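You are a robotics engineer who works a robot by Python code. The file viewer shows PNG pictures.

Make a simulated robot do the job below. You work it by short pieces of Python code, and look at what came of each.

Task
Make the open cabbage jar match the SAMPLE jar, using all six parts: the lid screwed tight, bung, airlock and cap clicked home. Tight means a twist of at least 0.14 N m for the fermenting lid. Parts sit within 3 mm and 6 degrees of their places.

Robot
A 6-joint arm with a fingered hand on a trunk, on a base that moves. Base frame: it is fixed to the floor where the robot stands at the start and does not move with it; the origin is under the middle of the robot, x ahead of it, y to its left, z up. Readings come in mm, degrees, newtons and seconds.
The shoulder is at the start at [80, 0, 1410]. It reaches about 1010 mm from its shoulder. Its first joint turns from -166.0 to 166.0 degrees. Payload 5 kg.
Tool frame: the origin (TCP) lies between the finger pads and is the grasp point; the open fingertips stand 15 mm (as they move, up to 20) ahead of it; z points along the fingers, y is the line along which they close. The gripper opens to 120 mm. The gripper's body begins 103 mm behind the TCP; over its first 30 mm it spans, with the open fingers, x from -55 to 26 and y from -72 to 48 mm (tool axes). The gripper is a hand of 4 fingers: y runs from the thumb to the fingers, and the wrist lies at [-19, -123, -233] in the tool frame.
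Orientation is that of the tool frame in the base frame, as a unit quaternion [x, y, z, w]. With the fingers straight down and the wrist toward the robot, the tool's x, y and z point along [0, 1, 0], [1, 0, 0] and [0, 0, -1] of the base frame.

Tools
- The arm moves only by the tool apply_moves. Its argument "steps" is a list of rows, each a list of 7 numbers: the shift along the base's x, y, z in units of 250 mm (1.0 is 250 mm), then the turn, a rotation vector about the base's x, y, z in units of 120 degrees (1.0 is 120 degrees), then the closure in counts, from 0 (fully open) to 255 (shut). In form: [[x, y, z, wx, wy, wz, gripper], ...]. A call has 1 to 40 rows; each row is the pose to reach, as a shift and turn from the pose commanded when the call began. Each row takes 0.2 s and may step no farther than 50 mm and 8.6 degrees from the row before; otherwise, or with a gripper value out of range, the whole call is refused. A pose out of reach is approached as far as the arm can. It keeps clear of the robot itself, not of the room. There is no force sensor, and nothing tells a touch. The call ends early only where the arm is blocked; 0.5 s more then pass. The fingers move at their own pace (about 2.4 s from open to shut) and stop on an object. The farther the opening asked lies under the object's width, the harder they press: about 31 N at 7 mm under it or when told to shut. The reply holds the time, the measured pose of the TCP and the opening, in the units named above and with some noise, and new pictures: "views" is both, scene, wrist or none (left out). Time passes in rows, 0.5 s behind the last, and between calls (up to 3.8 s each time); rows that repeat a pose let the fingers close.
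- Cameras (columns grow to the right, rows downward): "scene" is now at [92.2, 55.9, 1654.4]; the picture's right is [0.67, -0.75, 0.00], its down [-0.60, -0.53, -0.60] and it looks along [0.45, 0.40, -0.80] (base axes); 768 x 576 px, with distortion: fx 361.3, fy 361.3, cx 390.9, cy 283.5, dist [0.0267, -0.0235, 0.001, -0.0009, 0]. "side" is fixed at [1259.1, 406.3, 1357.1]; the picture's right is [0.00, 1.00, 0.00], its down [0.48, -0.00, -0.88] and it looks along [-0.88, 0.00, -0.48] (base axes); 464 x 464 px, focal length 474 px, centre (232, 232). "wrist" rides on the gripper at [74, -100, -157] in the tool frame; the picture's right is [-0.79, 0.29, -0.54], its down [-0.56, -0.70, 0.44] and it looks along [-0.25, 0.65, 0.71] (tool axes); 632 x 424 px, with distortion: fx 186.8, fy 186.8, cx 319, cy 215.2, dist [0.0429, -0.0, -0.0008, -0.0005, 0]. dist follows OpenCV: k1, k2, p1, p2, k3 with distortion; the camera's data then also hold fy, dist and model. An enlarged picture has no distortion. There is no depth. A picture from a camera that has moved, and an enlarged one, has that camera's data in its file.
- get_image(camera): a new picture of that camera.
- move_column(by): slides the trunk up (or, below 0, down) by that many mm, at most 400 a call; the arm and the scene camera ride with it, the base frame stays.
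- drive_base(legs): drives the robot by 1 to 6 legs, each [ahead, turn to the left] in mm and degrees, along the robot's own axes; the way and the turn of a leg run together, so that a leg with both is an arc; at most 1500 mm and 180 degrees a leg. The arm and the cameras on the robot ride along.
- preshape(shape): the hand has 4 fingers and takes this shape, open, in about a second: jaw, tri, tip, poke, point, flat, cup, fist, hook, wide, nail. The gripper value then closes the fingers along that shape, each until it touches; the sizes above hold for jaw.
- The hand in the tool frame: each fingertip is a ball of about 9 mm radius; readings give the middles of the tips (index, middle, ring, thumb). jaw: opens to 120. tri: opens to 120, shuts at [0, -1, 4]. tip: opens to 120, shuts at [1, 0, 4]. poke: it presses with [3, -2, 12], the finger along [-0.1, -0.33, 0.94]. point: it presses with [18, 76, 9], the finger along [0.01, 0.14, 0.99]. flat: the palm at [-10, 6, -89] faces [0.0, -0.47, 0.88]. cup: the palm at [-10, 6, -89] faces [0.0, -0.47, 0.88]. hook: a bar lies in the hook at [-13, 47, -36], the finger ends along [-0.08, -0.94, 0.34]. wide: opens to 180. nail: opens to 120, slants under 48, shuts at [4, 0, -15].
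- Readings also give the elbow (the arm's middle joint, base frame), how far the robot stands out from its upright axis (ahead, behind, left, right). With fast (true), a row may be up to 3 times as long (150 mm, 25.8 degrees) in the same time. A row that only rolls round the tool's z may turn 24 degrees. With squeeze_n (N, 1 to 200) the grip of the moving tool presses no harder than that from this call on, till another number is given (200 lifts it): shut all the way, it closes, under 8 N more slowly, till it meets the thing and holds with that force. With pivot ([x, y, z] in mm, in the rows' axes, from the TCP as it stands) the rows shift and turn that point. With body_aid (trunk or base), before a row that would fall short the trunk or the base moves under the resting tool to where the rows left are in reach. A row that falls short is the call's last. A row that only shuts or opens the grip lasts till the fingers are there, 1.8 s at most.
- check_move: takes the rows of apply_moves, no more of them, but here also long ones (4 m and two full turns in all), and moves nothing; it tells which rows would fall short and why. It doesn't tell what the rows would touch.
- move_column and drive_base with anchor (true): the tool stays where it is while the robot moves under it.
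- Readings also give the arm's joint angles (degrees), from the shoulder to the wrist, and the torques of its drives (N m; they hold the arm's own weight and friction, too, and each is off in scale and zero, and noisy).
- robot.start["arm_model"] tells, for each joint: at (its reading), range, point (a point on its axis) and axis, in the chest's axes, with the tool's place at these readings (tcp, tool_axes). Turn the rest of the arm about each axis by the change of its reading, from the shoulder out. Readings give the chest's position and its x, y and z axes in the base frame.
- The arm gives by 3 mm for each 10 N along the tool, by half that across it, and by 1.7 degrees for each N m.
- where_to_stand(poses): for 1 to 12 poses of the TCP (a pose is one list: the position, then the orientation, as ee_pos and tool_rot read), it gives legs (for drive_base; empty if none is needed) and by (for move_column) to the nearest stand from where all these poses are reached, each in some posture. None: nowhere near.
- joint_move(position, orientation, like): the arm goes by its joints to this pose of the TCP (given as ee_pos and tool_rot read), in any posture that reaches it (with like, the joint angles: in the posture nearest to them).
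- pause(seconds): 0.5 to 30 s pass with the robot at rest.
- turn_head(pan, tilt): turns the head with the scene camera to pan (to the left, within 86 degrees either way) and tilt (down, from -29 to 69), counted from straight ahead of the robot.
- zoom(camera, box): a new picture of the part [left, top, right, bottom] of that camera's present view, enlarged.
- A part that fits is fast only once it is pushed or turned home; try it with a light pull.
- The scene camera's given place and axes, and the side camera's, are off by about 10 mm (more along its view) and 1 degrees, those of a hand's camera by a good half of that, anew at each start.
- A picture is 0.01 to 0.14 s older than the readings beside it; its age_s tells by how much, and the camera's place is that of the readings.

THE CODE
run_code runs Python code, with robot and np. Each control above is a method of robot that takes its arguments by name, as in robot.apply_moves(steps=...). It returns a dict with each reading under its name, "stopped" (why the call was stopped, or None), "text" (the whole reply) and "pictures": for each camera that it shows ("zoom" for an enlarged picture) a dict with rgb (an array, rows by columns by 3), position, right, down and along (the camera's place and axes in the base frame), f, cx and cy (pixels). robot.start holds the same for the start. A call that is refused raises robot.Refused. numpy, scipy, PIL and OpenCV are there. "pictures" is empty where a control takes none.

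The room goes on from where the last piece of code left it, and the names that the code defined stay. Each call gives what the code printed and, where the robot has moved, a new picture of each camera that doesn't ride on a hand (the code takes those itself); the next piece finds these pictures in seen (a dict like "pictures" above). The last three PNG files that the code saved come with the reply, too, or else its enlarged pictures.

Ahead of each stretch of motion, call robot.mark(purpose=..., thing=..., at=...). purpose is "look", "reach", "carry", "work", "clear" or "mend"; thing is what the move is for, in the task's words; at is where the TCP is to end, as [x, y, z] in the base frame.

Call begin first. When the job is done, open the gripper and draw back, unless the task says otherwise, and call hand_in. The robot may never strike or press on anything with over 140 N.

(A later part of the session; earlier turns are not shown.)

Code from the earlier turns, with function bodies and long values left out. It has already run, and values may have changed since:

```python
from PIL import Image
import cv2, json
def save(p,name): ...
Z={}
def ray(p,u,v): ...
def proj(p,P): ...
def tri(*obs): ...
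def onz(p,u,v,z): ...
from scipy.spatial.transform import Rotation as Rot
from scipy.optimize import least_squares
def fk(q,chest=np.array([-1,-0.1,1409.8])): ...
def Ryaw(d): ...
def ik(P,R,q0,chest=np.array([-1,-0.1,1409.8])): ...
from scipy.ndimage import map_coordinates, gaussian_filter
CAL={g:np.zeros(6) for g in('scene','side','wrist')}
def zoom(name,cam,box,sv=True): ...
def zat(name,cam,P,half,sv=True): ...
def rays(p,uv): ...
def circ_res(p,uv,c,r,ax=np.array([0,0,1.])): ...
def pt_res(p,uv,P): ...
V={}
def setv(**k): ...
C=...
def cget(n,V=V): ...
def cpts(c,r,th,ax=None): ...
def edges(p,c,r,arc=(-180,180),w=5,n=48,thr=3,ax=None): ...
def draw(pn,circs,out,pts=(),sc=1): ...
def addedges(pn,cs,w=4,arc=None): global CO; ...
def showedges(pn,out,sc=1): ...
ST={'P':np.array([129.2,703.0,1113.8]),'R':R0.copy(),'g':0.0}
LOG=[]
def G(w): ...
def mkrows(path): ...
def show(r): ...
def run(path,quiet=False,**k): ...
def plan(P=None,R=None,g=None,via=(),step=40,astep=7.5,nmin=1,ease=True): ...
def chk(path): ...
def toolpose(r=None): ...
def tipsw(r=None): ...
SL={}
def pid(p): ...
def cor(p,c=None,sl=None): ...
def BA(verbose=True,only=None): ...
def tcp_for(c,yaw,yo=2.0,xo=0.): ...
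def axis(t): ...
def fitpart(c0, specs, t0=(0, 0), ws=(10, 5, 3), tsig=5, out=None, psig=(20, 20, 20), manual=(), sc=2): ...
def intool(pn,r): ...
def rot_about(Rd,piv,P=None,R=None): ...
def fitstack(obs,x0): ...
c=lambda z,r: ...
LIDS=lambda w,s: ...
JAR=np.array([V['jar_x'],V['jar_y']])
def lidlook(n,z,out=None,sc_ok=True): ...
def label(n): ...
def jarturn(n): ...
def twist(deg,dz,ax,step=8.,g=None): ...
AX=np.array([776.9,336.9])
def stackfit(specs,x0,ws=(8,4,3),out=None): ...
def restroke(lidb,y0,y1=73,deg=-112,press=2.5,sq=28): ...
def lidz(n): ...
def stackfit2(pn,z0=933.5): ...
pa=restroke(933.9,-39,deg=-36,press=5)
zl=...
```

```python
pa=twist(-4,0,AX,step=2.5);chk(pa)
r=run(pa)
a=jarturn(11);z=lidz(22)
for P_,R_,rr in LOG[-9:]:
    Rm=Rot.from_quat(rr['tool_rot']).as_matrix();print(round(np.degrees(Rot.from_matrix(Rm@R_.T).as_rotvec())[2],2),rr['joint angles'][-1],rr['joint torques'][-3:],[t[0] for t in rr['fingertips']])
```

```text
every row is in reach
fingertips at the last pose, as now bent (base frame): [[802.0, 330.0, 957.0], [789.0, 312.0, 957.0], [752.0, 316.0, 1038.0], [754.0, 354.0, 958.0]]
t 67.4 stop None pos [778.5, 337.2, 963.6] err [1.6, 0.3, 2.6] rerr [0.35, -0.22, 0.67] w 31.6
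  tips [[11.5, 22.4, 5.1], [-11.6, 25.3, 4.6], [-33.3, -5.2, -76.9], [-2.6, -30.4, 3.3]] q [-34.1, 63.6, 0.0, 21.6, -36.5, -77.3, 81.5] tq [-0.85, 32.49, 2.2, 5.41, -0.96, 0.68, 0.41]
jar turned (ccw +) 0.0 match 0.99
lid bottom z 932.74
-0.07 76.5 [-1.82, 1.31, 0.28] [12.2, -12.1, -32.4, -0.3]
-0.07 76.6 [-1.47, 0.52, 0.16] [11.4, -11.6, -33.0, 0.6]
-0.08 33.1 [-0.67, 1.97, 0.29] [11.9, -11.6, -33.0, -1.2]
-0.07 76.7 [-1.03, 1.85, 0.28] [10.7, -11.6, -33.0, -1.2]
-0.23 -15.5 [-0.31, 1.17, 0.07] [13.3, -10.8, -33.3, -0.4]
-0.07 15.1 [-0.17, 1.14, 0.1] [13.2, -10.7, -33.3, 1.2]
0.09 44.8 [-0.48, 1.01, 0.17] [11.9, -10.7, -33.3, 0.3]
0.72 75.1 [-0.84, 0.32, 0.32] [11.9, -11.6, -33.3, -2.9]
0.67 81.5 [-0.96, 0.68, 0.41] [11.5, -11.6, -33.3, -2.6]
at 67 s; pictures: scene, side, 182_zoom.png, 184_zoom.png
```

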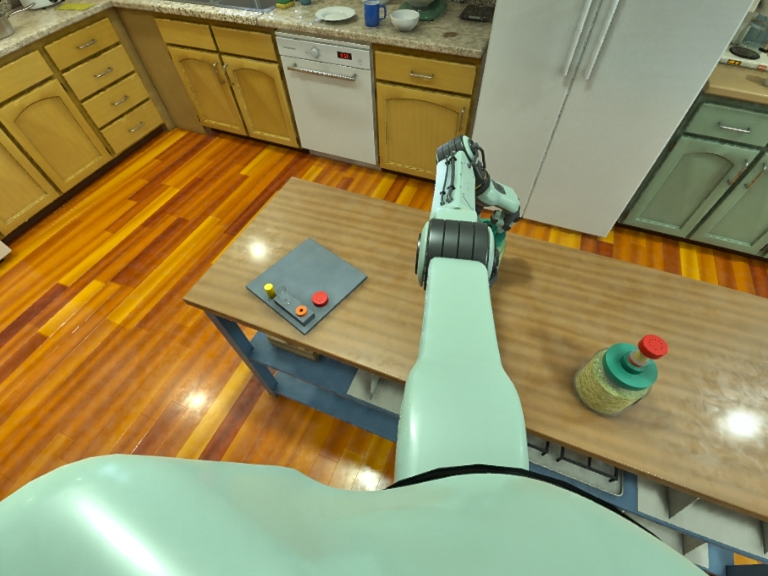

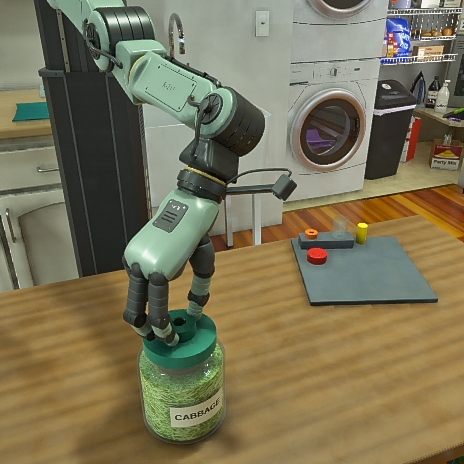

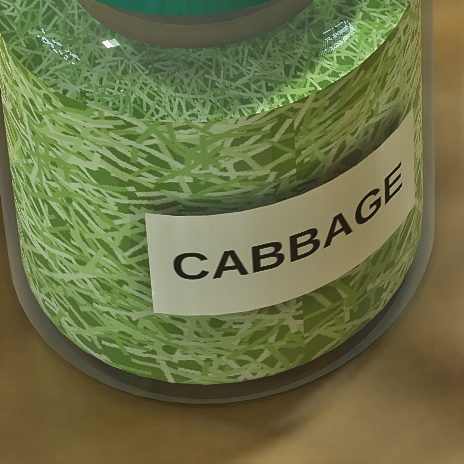

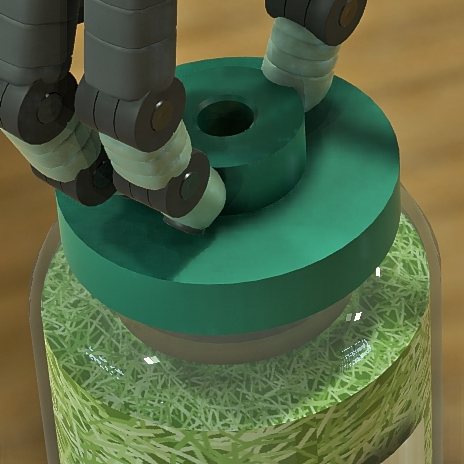

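```python
def unwrap(pn,zb):
    p=cor(Z[pn]);th=np.radians(np.arange(-60,75,.125));zs=np.arange(zb+1,zb+17,.2)
    W=np.stack([JAR[0]+48.5*np.cos(th)[None]+0*zs[:,None],JAR[1]+48.5*np.sin(th)[None]+0*zs[:,None],zs[:,None]+0*th[None]],-1)
    uv=proj(p,W.reshape(-1,3)).reshape(len(zs),len(th),2).astype(np.float32)
    im=cv2.remap(Z[pn]['rgb'],uv[...,0],uv[...,1],cv2.INTER_LINEAR)[::-1,:,1].astype(float)
    return np.clip(128+25*(gaussian_filter(im,2)-gaussian_filter(im,(15,30))),0,255).astype(np.uint8)
Image.fromarray(np.vstack([unwrap(f'h{n}_si',z) for n,z in[(17,933.59),(18,933.32),(19,933.03),(20,932.8),(22,932.74)]])).save('u.png')
```

```text
at 67 s; pictures: u.png
```

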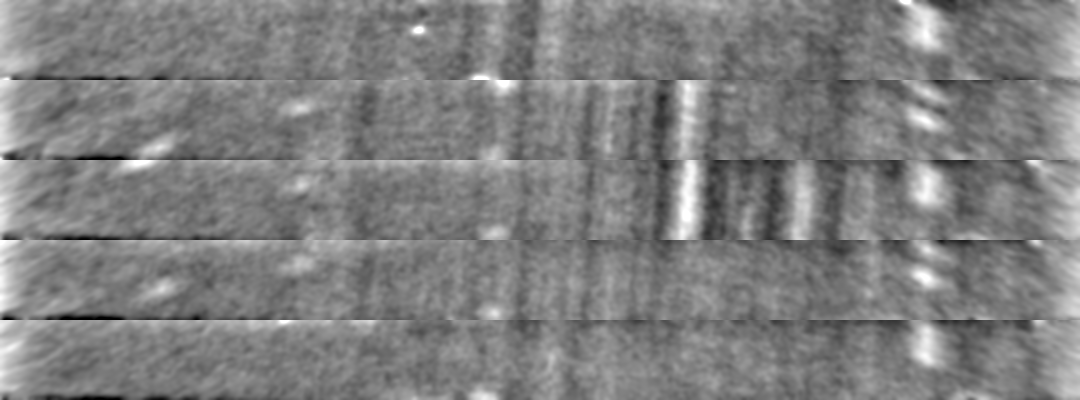

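```python
Pc=np.r_[AX,932.75+33.6];op=G(54)
robot.mark(purpose='clear',thing='fermenting lid',at=(Pc+[0,0,35]).tolist())
r=run([(Pc-[0,0,2],Ryaw(-41.3),255),(Pc-[0,0,2],Ryaw(-41.3),op),(Pc+[0,0,8],Ryaw(-41),op),(Pc+[0,0,30],Ryaw(-38),op)],quiet=True)
OFF=np.array([.6,.1,-.8])
T=tcp_for([V['bung_x'],V['bung_y'],V['blk_z']+14],4,yo=-.5)
robot.mark(purpose='reach',thing='bung',at=T.tolist())
pa=plan(T+[0,0,28],Ryaw(4),G(44),via=[[720,370,1030],[340,560,1000]],step=45);chk(pa)
r=run(pa)
B=[V['bung_x'],V['bung_y'],V['bung_z']]
zat('w23','wrist',B,60);zat('h23_si','side',B,38);zat('j23_si','side',[*JAR,950],50,sv=False);zat('j23_sc','scene',[*JAR,940],64,sv=False)
draw('w23',['bung','bungb'],'a.png',sc=2)
```

```text
every row is in reach
fingertips at the last pose, as now bent (base frame): [[344.0, 595.0, 874.0], [346.0, 573.0, 873.0], [303.0, 548.0, 944.0], [272.0, 579.0, 875.0]]
t 73.1 stop None pos [309.1, 583.4, 876.3] err [0.7, 2.1, -2.2] rerr [-0.07, -0.25, -0.19] w 44.0
  tips [[11.0, 30.9, 4.8], [-11.0, 32.0, 4.7], [-32.3, -7.7, -66.1], [0.1, -32.0, 4.5]] q [-79.2, 28.1, 0.0, 75.2, -35.9, -92.0, 70.4] tq [-1.01, 26.79, 1.9, 7.91, -1.58, 1.03, 0.12]
at 73 s; pictures: scene, side, w23.png, h23_si.png, a.png
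```

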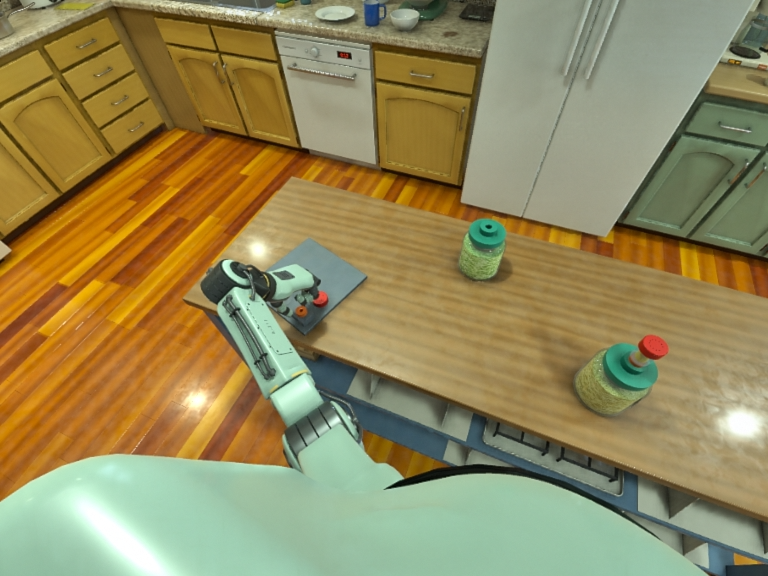

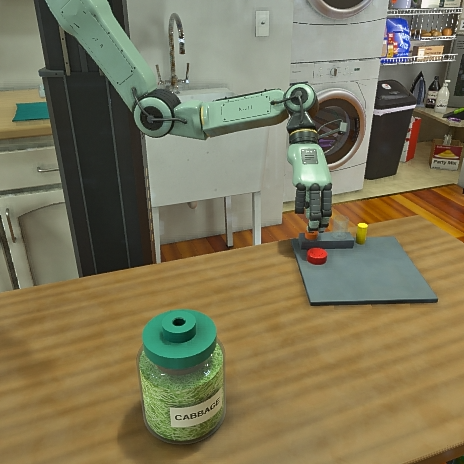

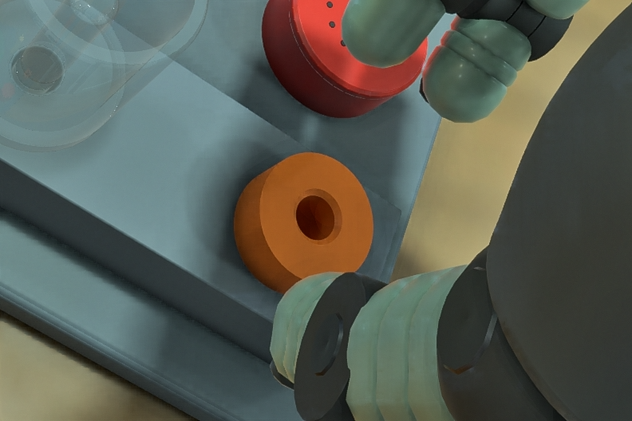

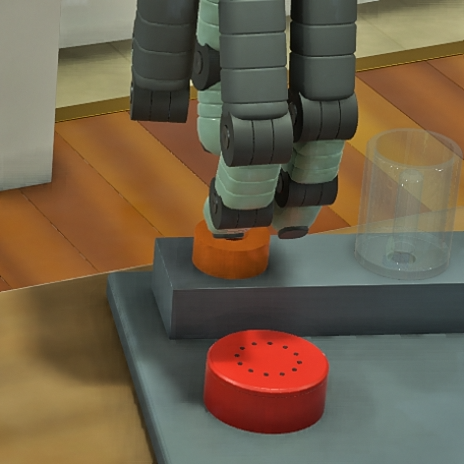

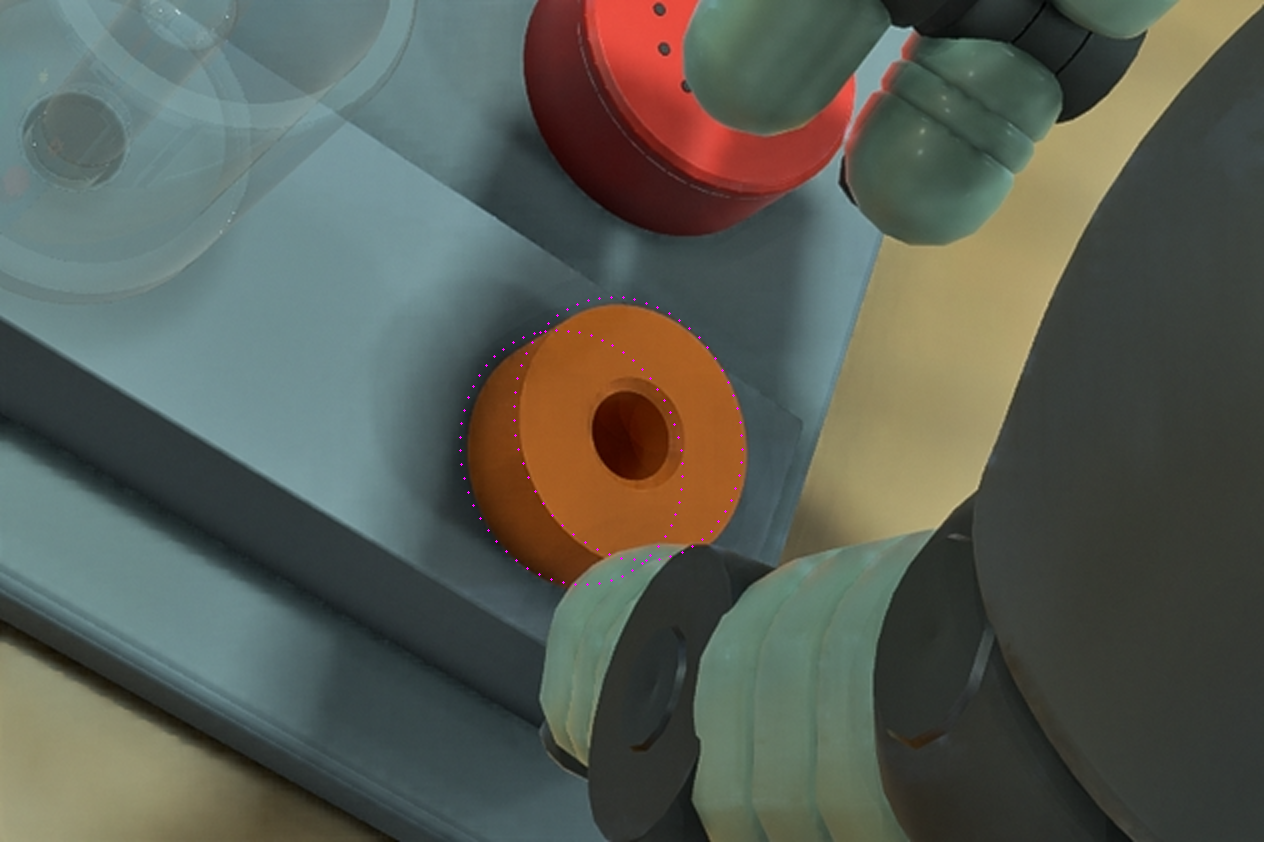

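```python
setv(bungb_z=836.5,bch_r=5.6);C['bungb']=('bung','bungb_z','bung_r');C['bch']=('bung','bung_z','bch_r')
for w in(6,3):
    addedges('w23',['bung'],w,arc=(-290,30));addedges('w23',['bungb'],w,arc=(-60,30));addedges('w23',['capb'],w,arc=(-40,60));addedges('h23_si',['capb','cap','bungb'],w);s=BA(verbose=False)
print({k:round(V[k],2) for k in V if k.split('_')[0] in('bung','bungb','blk','jar','tray','cap','bell','mouth')},np.round(SL[pid(Z['w23'])],2).tolist(),np.round(CAL['wrist'],2).tolist())
JAR=np.array([V['jar_x'],V['jar_y']])
zat('w23a','wrist',[304,648,860],60);zat('w23b','wrist',[293,700,840],53)
lv=stackfit([('j23_si','lt',48.5,(-130,130)),('j23_si','lb',48.5,(-60,60)),('j23_si','boss',22,(-180,180)),('j23_sc','lt',48.5,(-130,130)),('j23_sc','boss',22,(-180,180))],dict(x=JAR[0],y=JAR[1],lt=950.7,lb=932.7,boss=967.7))
draw('j23_si',[(np.array([lv['x'],lv['y'],lv['boss']]),r) for r in(22,9.2)]+[(np.array([lv['x'],lv['y'],lv['boss']-1.2]),8)],'a.png',sc=2)
```

```text
{'cap_x': 373.07, 'cap_y': 586.33, 'bung_x': 308.38, 'bung_y': 581.21, 'bell_x': 294.23, 'bell_y': 699.46, 'jar_x': 776.95, 'jar_y': 336.68, 'tray_z': 814.12, 'cap_z': 831.7, 'cap_r': 21.26, 'bung_z': 848.38, 'bung_r': 14.02, 'blk_z': 835.82, 'bell_z': 859.58, 'bell_r': 10.57, 'mouth_z': 946.01, 'mouth_r': 42.99, 'bungb_z': 836.36} [-0.19, -0.27, -0.03, 0.06, -0.03, 0.03] [-1.08, -0.29, 5.71, -0.34, -0.43, -0.3]
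{'x': 776.9, 'y': 336.9, 'lt': 950.89, 'lb': 932.92, 'boss': 967.94} 0.07
at 73 s; pictures: w23a.png, w23b.png, a.png
```

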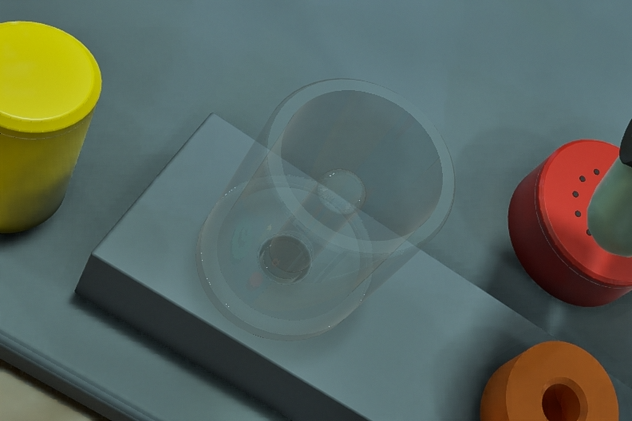

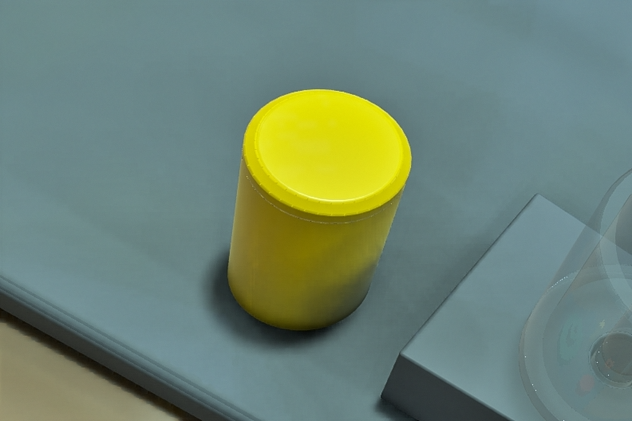

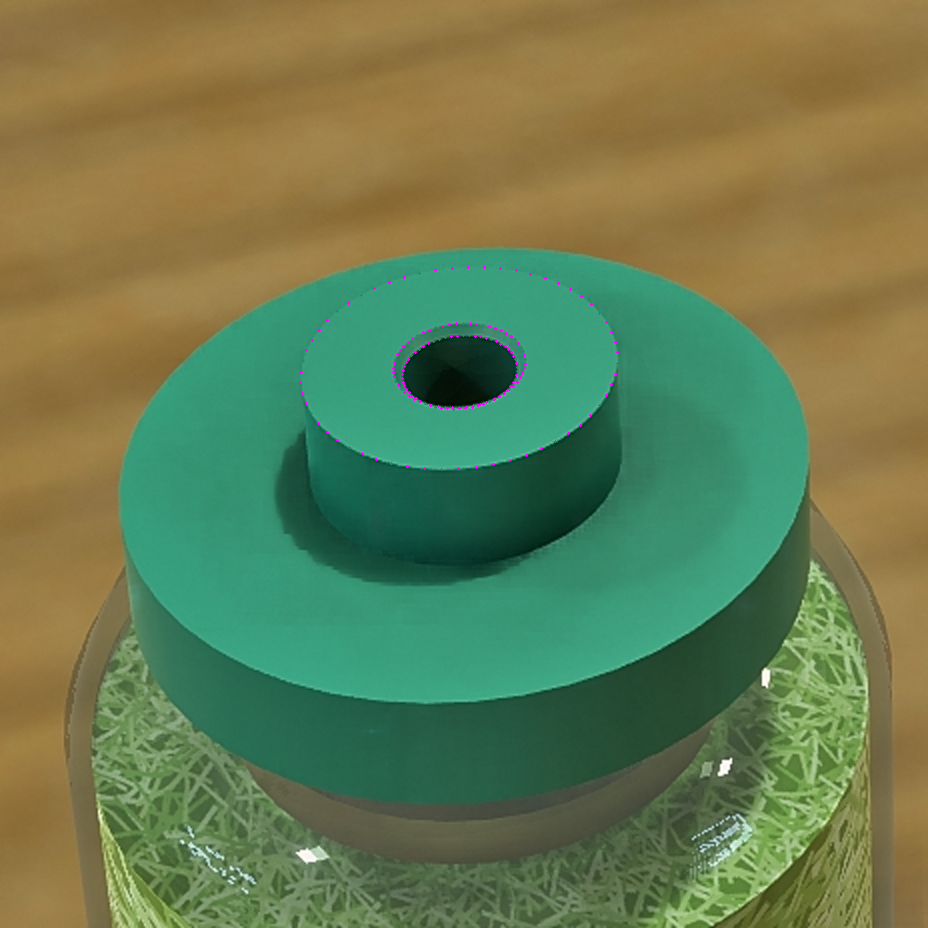

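```python
def findlog(pn):
    p=Z[pn];best=min(LOG,key=lambda l:np.linalg.norm(np.array(l[2]['ee_pos'])+Rot.from_quat(l[2]['tool_rot']).as_matrix()@[74,-100,-157]-p['position']));return best
MT=[]
for pn in('w1','w2','w3','w5','w6','w7','w8','w10','w23'):
    Pc,Rc,rr=findlog(pn);P,R=toolpose(rr);p=Z[pn];M=np.stack([p['right'],p['down'],p['along']],1)
    MT.append((R.T@(p['position']-P),R.T@M));print(pn,np.round(MT[-1][0],2).tolist(),np.round(np.degrees(Rot.from_matrix(MT[-1][1]@MT[0][1].T).as_rotvec()),2).tolist())
mp=np.mean([m[0] for m in MT],0);mR=Rot.from_matrix([m[1] for m in MT]).mean().as_matrix()
def tcp_from(pn):
    p=Z[pn];M=np.stack([p['right'],p['down'],p['along']],1);sl=SL.get(pid(p),np.zeros(6))
    M2=M@Rot.from_rotvec(np.radians(sl[3:])).as_matrix();R=M2@mR.T;return p['position']+M@sl[:3]-R@mp,R
for pn in('w1','w2','w3','w5','w6','w7','w8','w10','w23'):
    Pc,Rc,rr=findlog(pn);P,R=tcp_from(pn);print(pn,'vision-cmd',P-Pc,'read-cmd',np.array(rr['ee_pos'])-Pc)
```

```text
w1 [73.26, -98.51, -157.28] [-0.0, 0.0, 0.0]
w2 [74.12, -99.21, -156.45] [0.13, -0.25, -0.16]
w3 [72.81, -99.7, -157.05] [0.06, -0.2, -0.09]
w5 [73.75, -99.32, -156.82] [0.06, -0.18, -0.23]
w6 [73.34, -100.01, -156.54] [0.04, -0.06, -0.2]
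w7 [72.93, -100.02, -157.24] [0.04, -0.1, -0.2]
w8 [74.97, -99.41, -157.25] [0.07, -0.21, -0.17]
w10 [73.52, -100.96, -158.15] [0.02, -0.27, -0.25]
w23 [72.23, -100.45, -157.34] [-0.05, -0.18, -0.21]
w1 vision-cmd [ 1.  -0.4 -2.4] read-cmd [ 0.8 -0.3 -2.3]
w2 vision-cmd [ 1.5  0.  -1.1] read-cmd [ 1.6  0.5 -0.7]
w3 vision-cmd [ 0.8  0.5 -0. ] read-cmd [0.8 1.1 0.2]
w5 vision-cmd [ 1.   0.2 -1.1] read-cmd [ 0.9  0.4 -0.8]
w6 vision-cmd [ 0.3  1.  -1.3] read-cmd [ 0.6  1.  -0.8]
w7 vision-cmd [-0.6 -0.3 -0.1] read-cmd [-0.7 -0.2 -0.6]
w8 vision-cmd [-0.2  0.2 -1.5] read-cmd [ 0.5 -1.  -1.5]
w10 vision-cmd [-0.6 -0.9 -0.2] read-cmd [-0.2 -0.7 -1.3]
w23 vision-cmd [ 0.5  1.4 -1.8] read-cmd [ 0.7  2.1 -2.2]
at 73 s; pictures: none, as the robot has not moved
```

```python
OFF=np.array([.6,.9,-1.0])
T=tcp_for([V['bung_x'],V['bung_y'],850.0],4,yo=-.3)
r=run(plan(T,g=G(38),step=12))
B=[V['bung_x'],V['bung_y'],V['bung_z']]
zat('w24','wrist',B,53);zat('h24_sc','scene',B,64)
def selfloc(pn,circs,ws=(8,4,3)):
    # slack of one hand picture from known static circles: (centre,r,arc)
    p=Z[pn];sl=np.zeros(6)
    for w in ws:
        q=cor(p,None,sl);E=[(np.array(c,float),r,edges(q,np.array(c,float),r,arc=arc,w=w,n=30)) for c,r,arc in circs];E=[e for e in E if len(e[2])>3]
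        f=lambda x:np.concatenate([circ_res(cor(p,None,x),e,c,r)/.15*np.sqrt(8/len(e)) for c,r,e in E]+[x/[.6,.6,.6,.12,.12,.12]])
        sl=least_squares(f,sl,loss='soft_l1',f_scale=1.).x
    SL[pid(p)]=sl;q=cor(p);P,R=tcp_from(pn)
    print('slack',np.round(sl,2).tolist(),'rms',[round(float(np.sqrt(np.mean(circ_res(q,e,c,r)**2))),2) for c,r,e in E],'tcp',np.round(P,2).tolist(),'-cmd',np.round(P-ST['P'],2).tolist())
    return P,R
P,R=selfloc('w24',[(B,14.02,(-150,20)),(cget('bungb')[0],14.02,(-60,10)),(*cget('capb'),(-40,40))])
print('bung top in tool',R.T@(B-P))
```

```text
t 74.4 stop None pos [308.1, 580.4, 850.6] err [0.0, 0.1, -0.4] rerr [-0.07, -0.25, -0.19] w 38.6
  tips [[11.1, 28.4, 5.1], [-10.6, 27.8, 4.6], [-33.4, -8.7, -64.9], [-0.2, -29.0, 2.5]] q [-79.1, 27.2, 0.0, 72.1, -35.9, -88.8, 72.7] tq [-1.15, 26.99, 1.88, 7.33, -1.71, 0.99, 0.16]
slack [-0.05, 0.03, -0.04, 0.07, -0.05, -0.03] rms [0.08, 0.02, 0.26] tcp [308.02, 580.6, 850.97] -cmd [-0.06, 0.26, -0.03]
bung top in tool [0.6 0.4 2.6]
at 74 s; pictures: scene, side, w24.png, h24_sc.png
```

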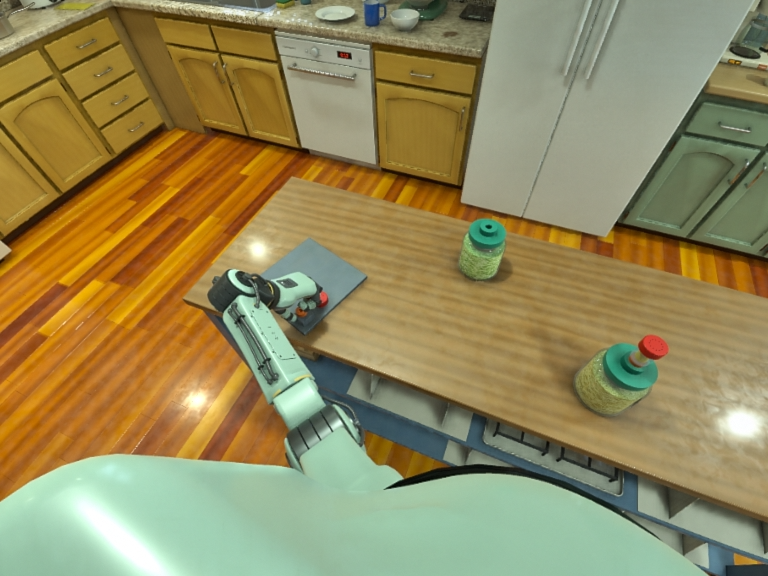

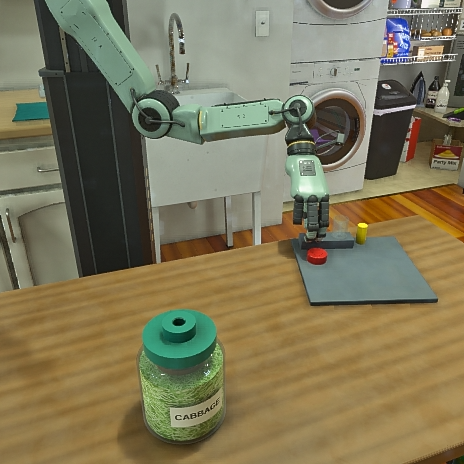

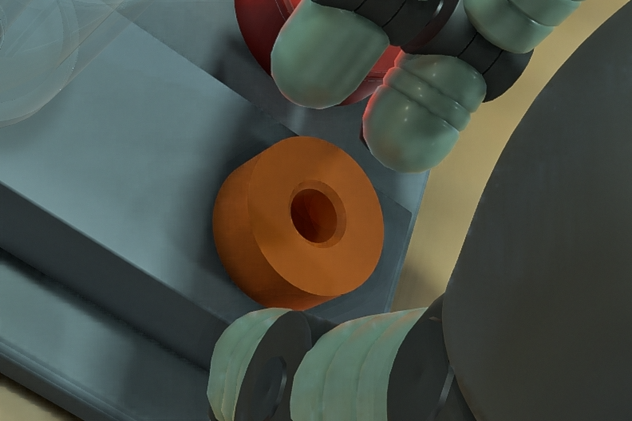

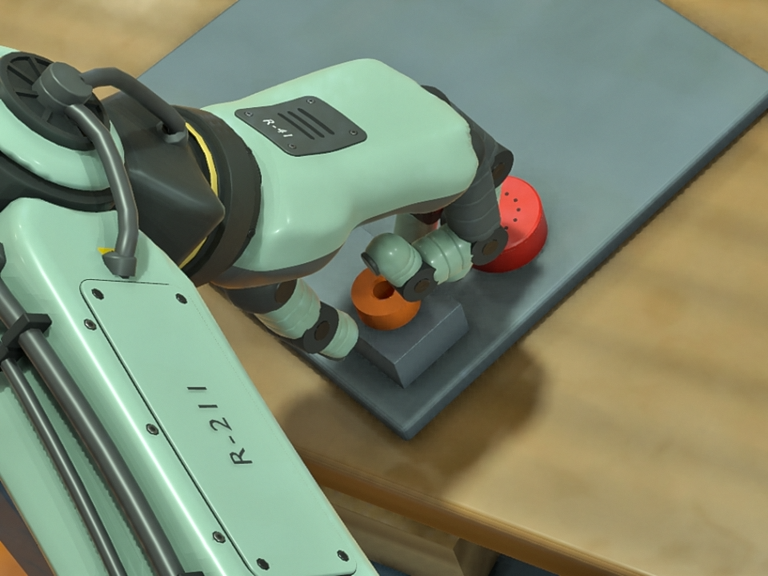

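```python
def Rtilt(yaw,t): R=Ryaw(yaw);return Rot.from_rotvec(-np.radians(t)*R[:,0]).as_matrix()@R
T=ST['P']+Ryaw(4)@np.array([.5,.9,2.0]);R1=Rtilt(4,2)
r=run([(T,R1,G(34)),(T,R1,255)],squeeze_n=12)
zat('w25','wrist',B,53)
P,R=toolpose()
xb=fitpart(cget('bungb')[0],[('w25',12,14.02,(-70,0)),('w25',0,14.02,(-55,0)),('w25',12,5.6,(-180,180))],ws=(8,4),psig=(3,3,.3),out=1)
```

```text
t 76.3 stop None pos [309.7, 582.1, 849.2] err [0.8, 1.2, 0.2] rerr [0.01, 0.14, -0.19] w 19.2
  tips [[11.8, 17.2, 5.4], [-10.9, 17.6, 4.7], [-32.3, -7.4, -72.4], [0.6, -21.6, 5.0]] q [-79.7, 27.0, 0.0, 71.6, -37.4, -88.0, 73.7] tq [-1.07, 26.73, 2.24, 7.83, -1.71, 0.88, 0.15]
part [309.14, 579.9, 836.33, 3.11, 2.0] sd [0.48, 0.33, 0.29, 1.78, 1.23] rms [('w25', 0.21), ('w25', 0.15), ('w25', 0.42)]
at 76 s; pictures: scene, side, w25.png, f_w25.png
```

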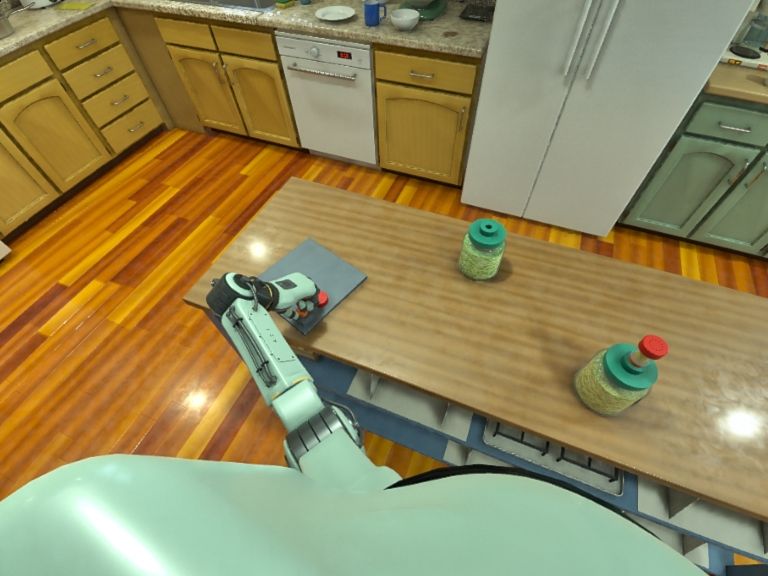

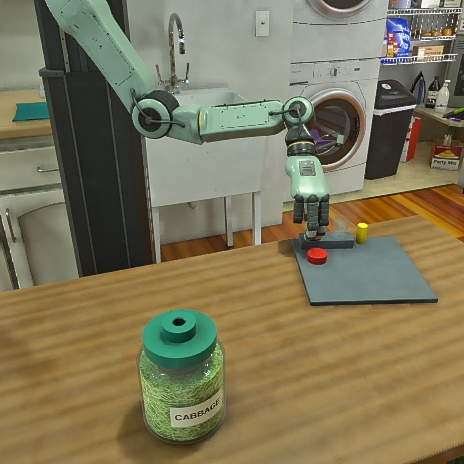

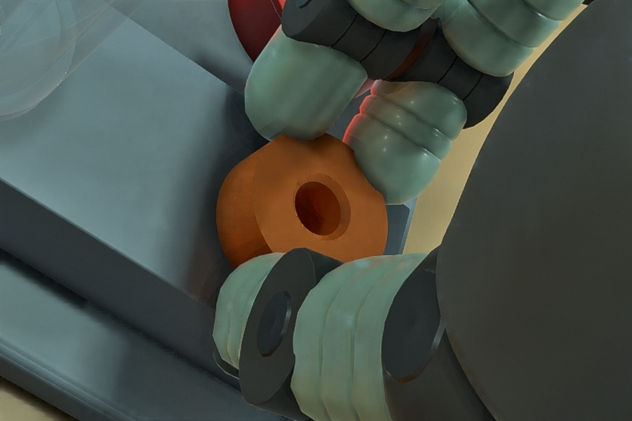

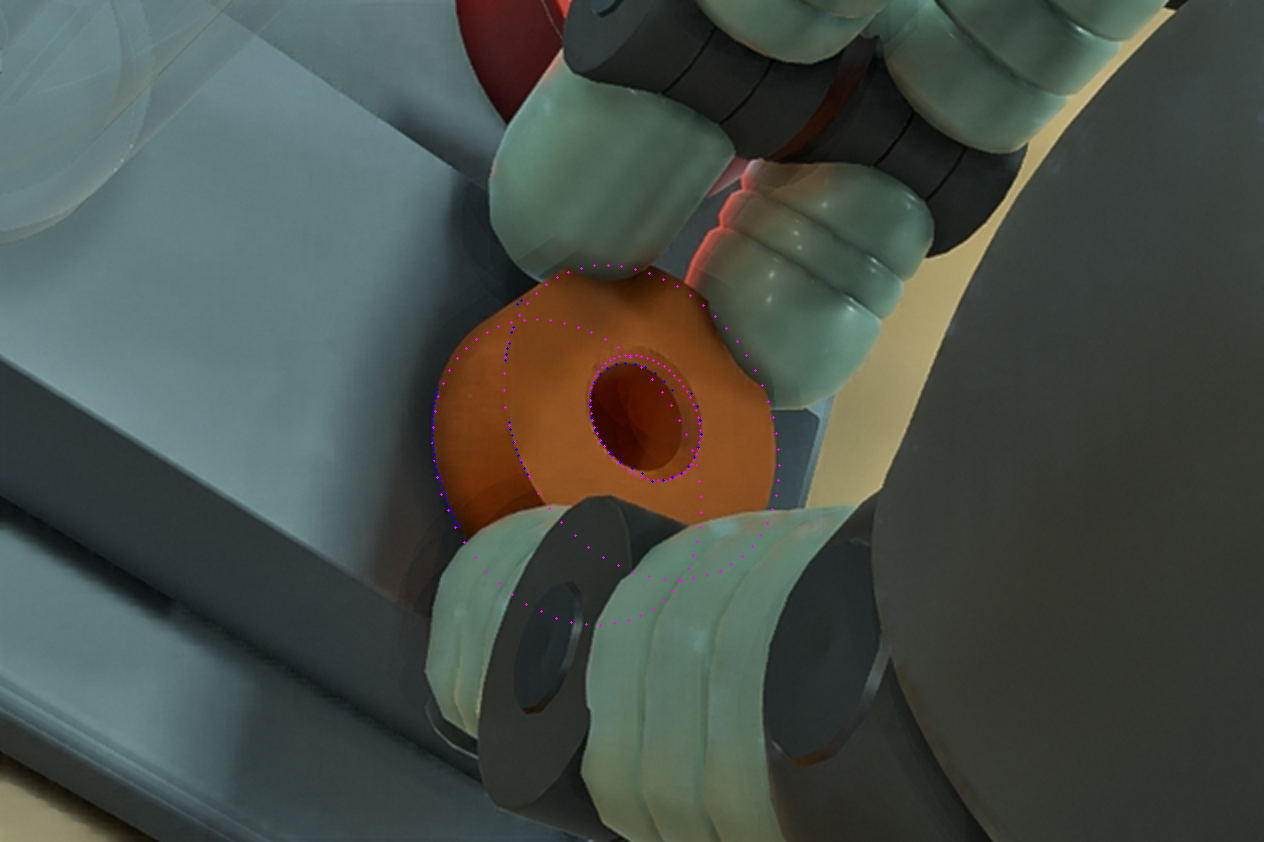

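```python
def seq(*plans):
    # chain several plan() argument sets into one list of rows
    sv=dict(ST);out=[]
    for k in plans:
        p=plan(**k) if isinstance(k,dict) else k;out+=p;ST['P'],ST['R'],ST['g']=p[-1]
    ST.update(sv);return out
HOLE=np.array([776.9,336.9,967.94])
T=np.r_[HOLE[:2],1010.]+Ryaw(60)@np.array([0,.8,0])
robot.mark(purpose='carry',thing='bung',at=[776.9,337.5,980.5])
P0,R0_=ST['P'].copy(),ST['R']
lift=[(P0+[0,0,d],R0_,255) for d in(5,15,32)]
pa=seq(lift,dict(P=T,R=Rtilt(60,2),via=[P0+[5,0,140],[600,440,1060],T+[-8,4,45]],step=45))
r=run(pa)
def look3(n,Pt,hw=55,hs=38,hc=64):
    zat(f'w{n}','wrist',Pt,hw);zat(f'h{n}_si','side',Pt,hs);zat(f'h{n}_sc','scene',Pt,hc)
look3(26,HOLE+[0,0,18],70)
```

```text
t 80.6 stop None pos [778.1, 338.2, 1010.2] err [0.8, 0.6, 0.2] rerr [-0.06, -0.28, -0.13] w 19.9
  tips [[11.8, 17.2, 5.4], [-11.6, 18.2, 4.0], [-32.6, -5.2, -78.1], [0.5, -20.9, 3.0]] q [-18.3, 51.8, 0.0, 53.2, 25.5, -75.2, -41.7] tq [-1.57, 35.44, 1.99, 8.5, 0.66, 1.45, 0.17]
at 81 s; pictures: scene, side, w26.png, h26_si.png, h26_sc.png
```

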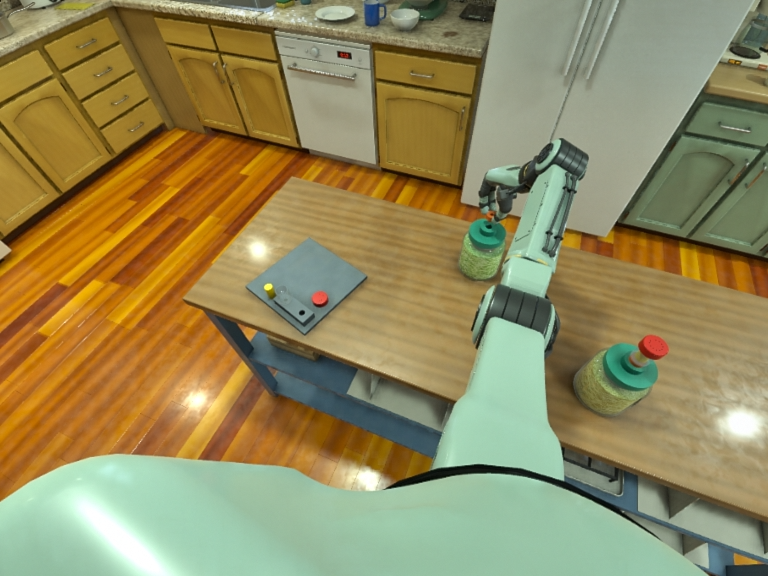

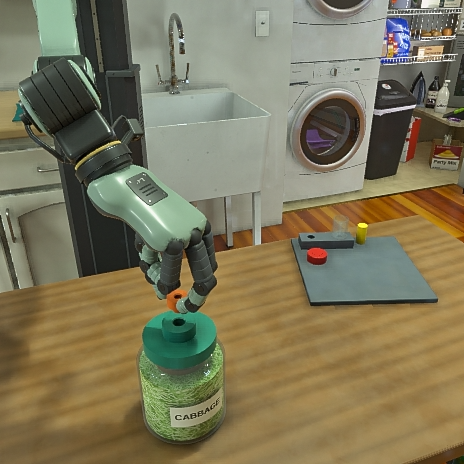

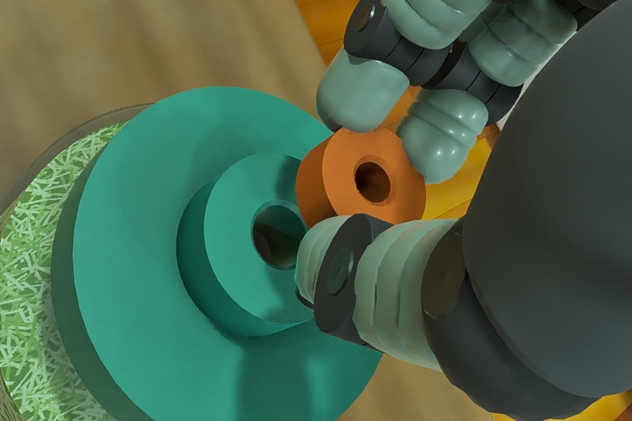

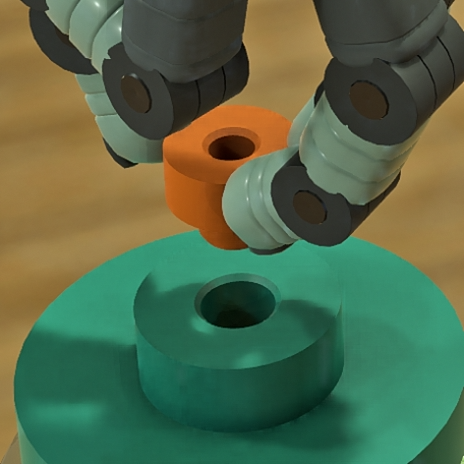

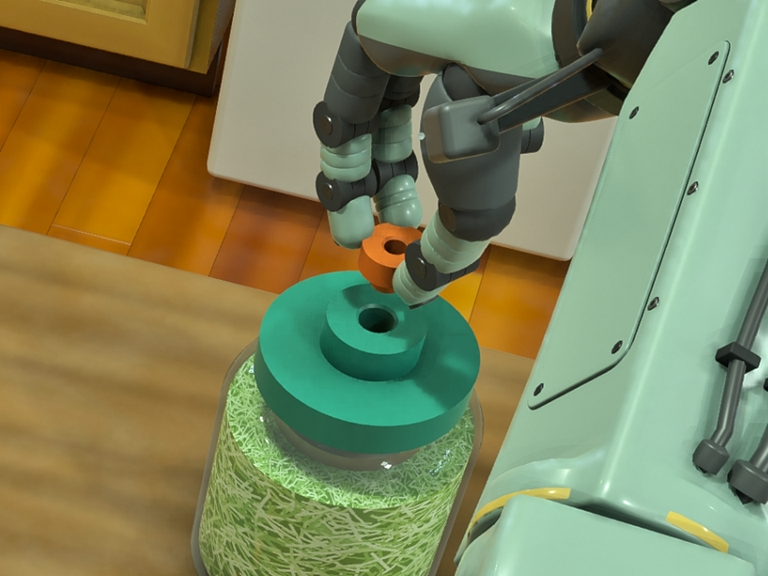

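```python
LT=np.r_[HOLE[:2],950.9];LB=np.r_[HOLE[:2],932.9]
P,R=selfloc('w26',[(HOLE,22,(-120,50)),(LT,48.5,(-130,40)),(LB,48.5,(-50,10))])
c0=P+R@np.array([0,-.8,12.8])
sp=[('w26',12,14.02,(-60,-5)),('w26',0,14.02,(-60,-5)),('w26',12,14.02,(125,190)),('w26',11,4.7,(110,250)),('h26_si',12,14.02,(110,200)),('h26_si',12,14.02,(-90,-15)),('h26_si',0,14.02,(-75,-15)),('h26_si',11,4.7,(110,250)),('h26_sc',12,14.02,(-150,0)),('h26_sc',0,14.02,(-70,0))]
xb=fitpart(c0,sp,ws=(10,5,3),out=1);print('in tool',R.T@(xb[:3]-P))
```

```text
slack [-0.49, -0.16, 0.9, 0.03, -0.04, -0.0] rms [0.05, 0.1, 0.08] tcp [777.15, 337.91, 1010.24] -cmd [-0.15, 0.32, 0.24]
part [778.14, 337.7, 997.46, -0.85, 1.58] sd [0.07, 0.12, 0.05, 0.32, 0.63] rms [('w26', 0.04), ('w26', 0.04), ('w26', 0.3), ('w26', 0.03), ('h26_si', 0.2), ('h26_si', 0.15), ('h26_si', 0.2), ('h26_si', 0.11), ('h26_sc', 0.44), ('h26_sc', 0.32)]
in tool [-0.9 -0.1 12.8]
at 81 s; pictures: f_w26.png, f_h26_si.png, f_h26_sc.png
```

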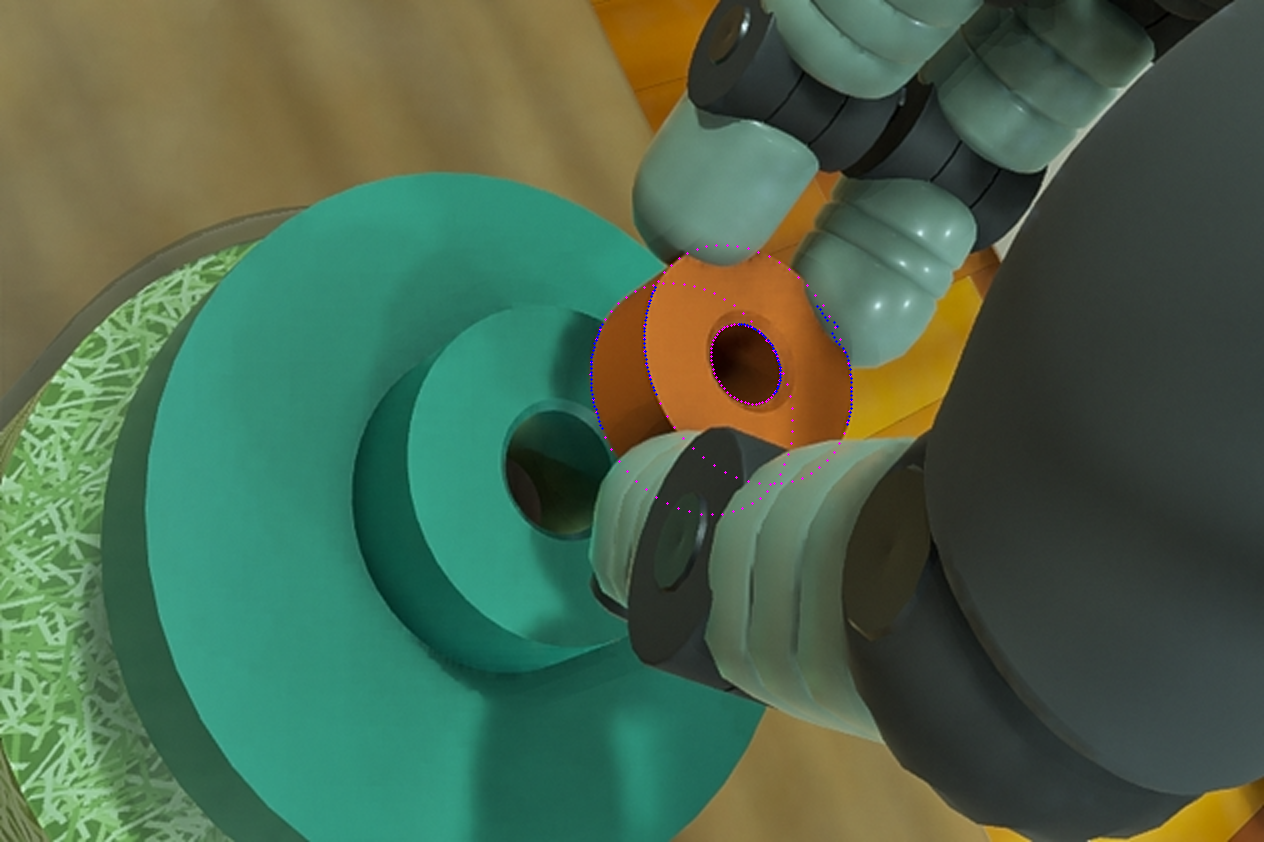

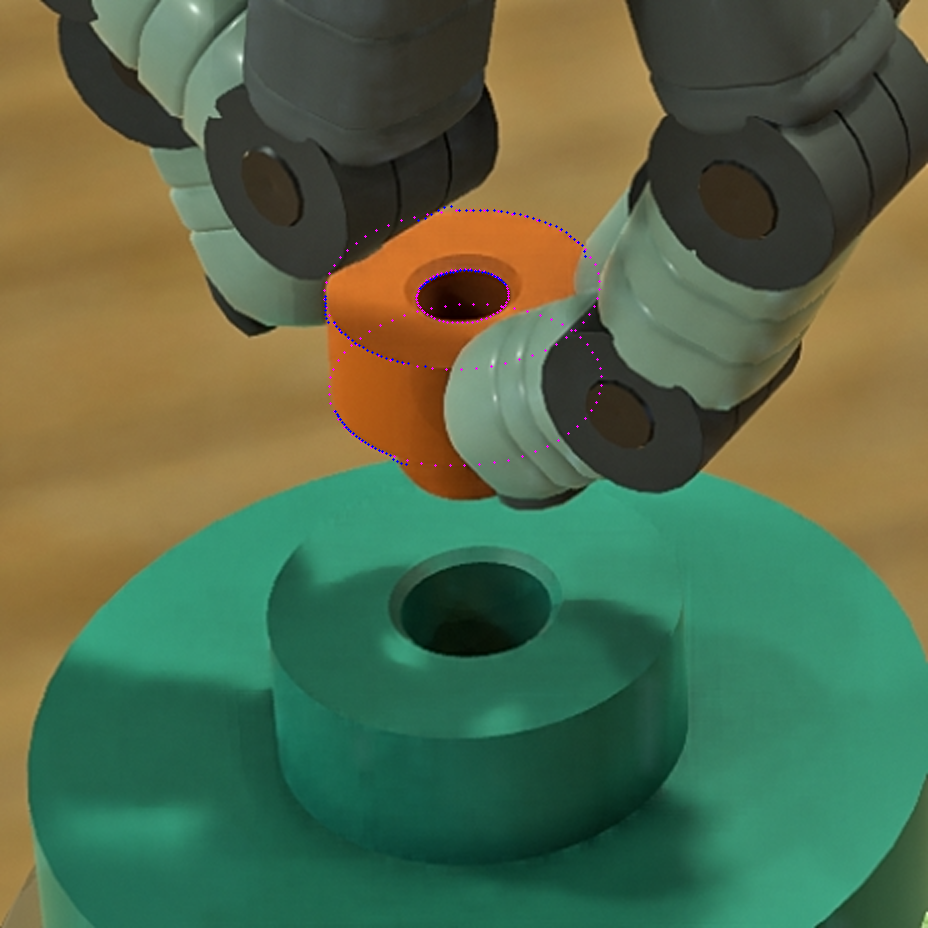

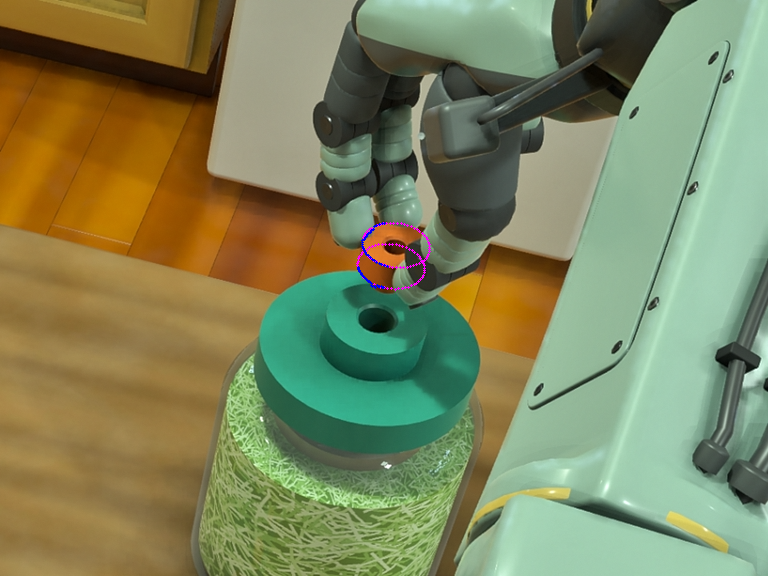

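```python
def align(x,target,k=1.):
    a=axis(x[3:]);rv=np.cross(a,[0,0,1])*k
    P1,R1=rot_about(Rot.from_rotvec(rv).as_matrix(),x[:3]);return P1+np.array(target)-x[:3],R1
P1,R1=align(xb,HOLE+[0,0,12],.85)
r=run(plan(P1,R1,step=7))
def bungfit(n,c0,out=None,wr=True):
    look3(n,HOLE+[0,0,12],70)
    P,R=selfloc(f'w{n}',[(HOLE,22,(-100,10)),(LT,48.5,(-120,30)),(LB,48.5,(-50,10))])
    w,s_,c=f'w{n}',f'h{n}_si',f'h{n}_sc'
    sp=[(w,12,14.02,(-60,-5)),(w,0,14.02,(-60,-5)),(w,11,4.7,(110,250)),(s_,12,14.02,(130,190)),(s_,12,14.02,(-90,-15)),(s_,0,14.02,(-75,-15)),(s_,11,4.7,(110,250)),(c,12,14.02,(-130,-10)),(c,0,14.02,(-70,-10))]
    x=fitpart(c0,sp,ws=(8,5,3),out=out);print('in tool',R.T@(x[:3]-P));return x
xb=bungfit(27,HOLE+[0,0,12])
```

```text
t 81.8 stop None pos [777.5, 335.3, 993.3] err [1.3, -1.2, 0.8] rerr [0.09, 0.14, -0.02] w 19.9
  tips [[11.8, 17.2, 5.4], [-11.6, 18.2, 4.0], [-32.6, -5.2, -78.1], [0.5, -20.9, 3.0]] q [-17.7, 51.4, 0.0, 50.5, 27.7, -72.9, -43.1] tq [-1.25, 35.56, 2.16, 8.45, 0.8, 1.39, 0.12]
slack [-0.42, -0.07, -0.21, 0.01, -0.04, 0.01] rms [0.08, 0.03, 0.11] tcp [776.45, 337.06, 991.62] -cmd [0.23, 0.56, -0.86]
part [777.05, 336.98, 979.25, 0.09, -0.12] sd [0.08, 0.15, 0.05, 0.38, 0.74] rms [('w27', 0.07), ('w27', 0.06), ('w27', 0.01), ('h27_si', 0.21), ('h27_si', 0.17), ('h27_si', 0.16), ('h27_si', 0.08), ('h27_sc', 0.46), ('h27_sc', 0.11)]
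in tool [-0.9 -0.4 12.3]
at 82 s; pictures: scene, side, w27.png, h27_si.png, h27_sc.png
```

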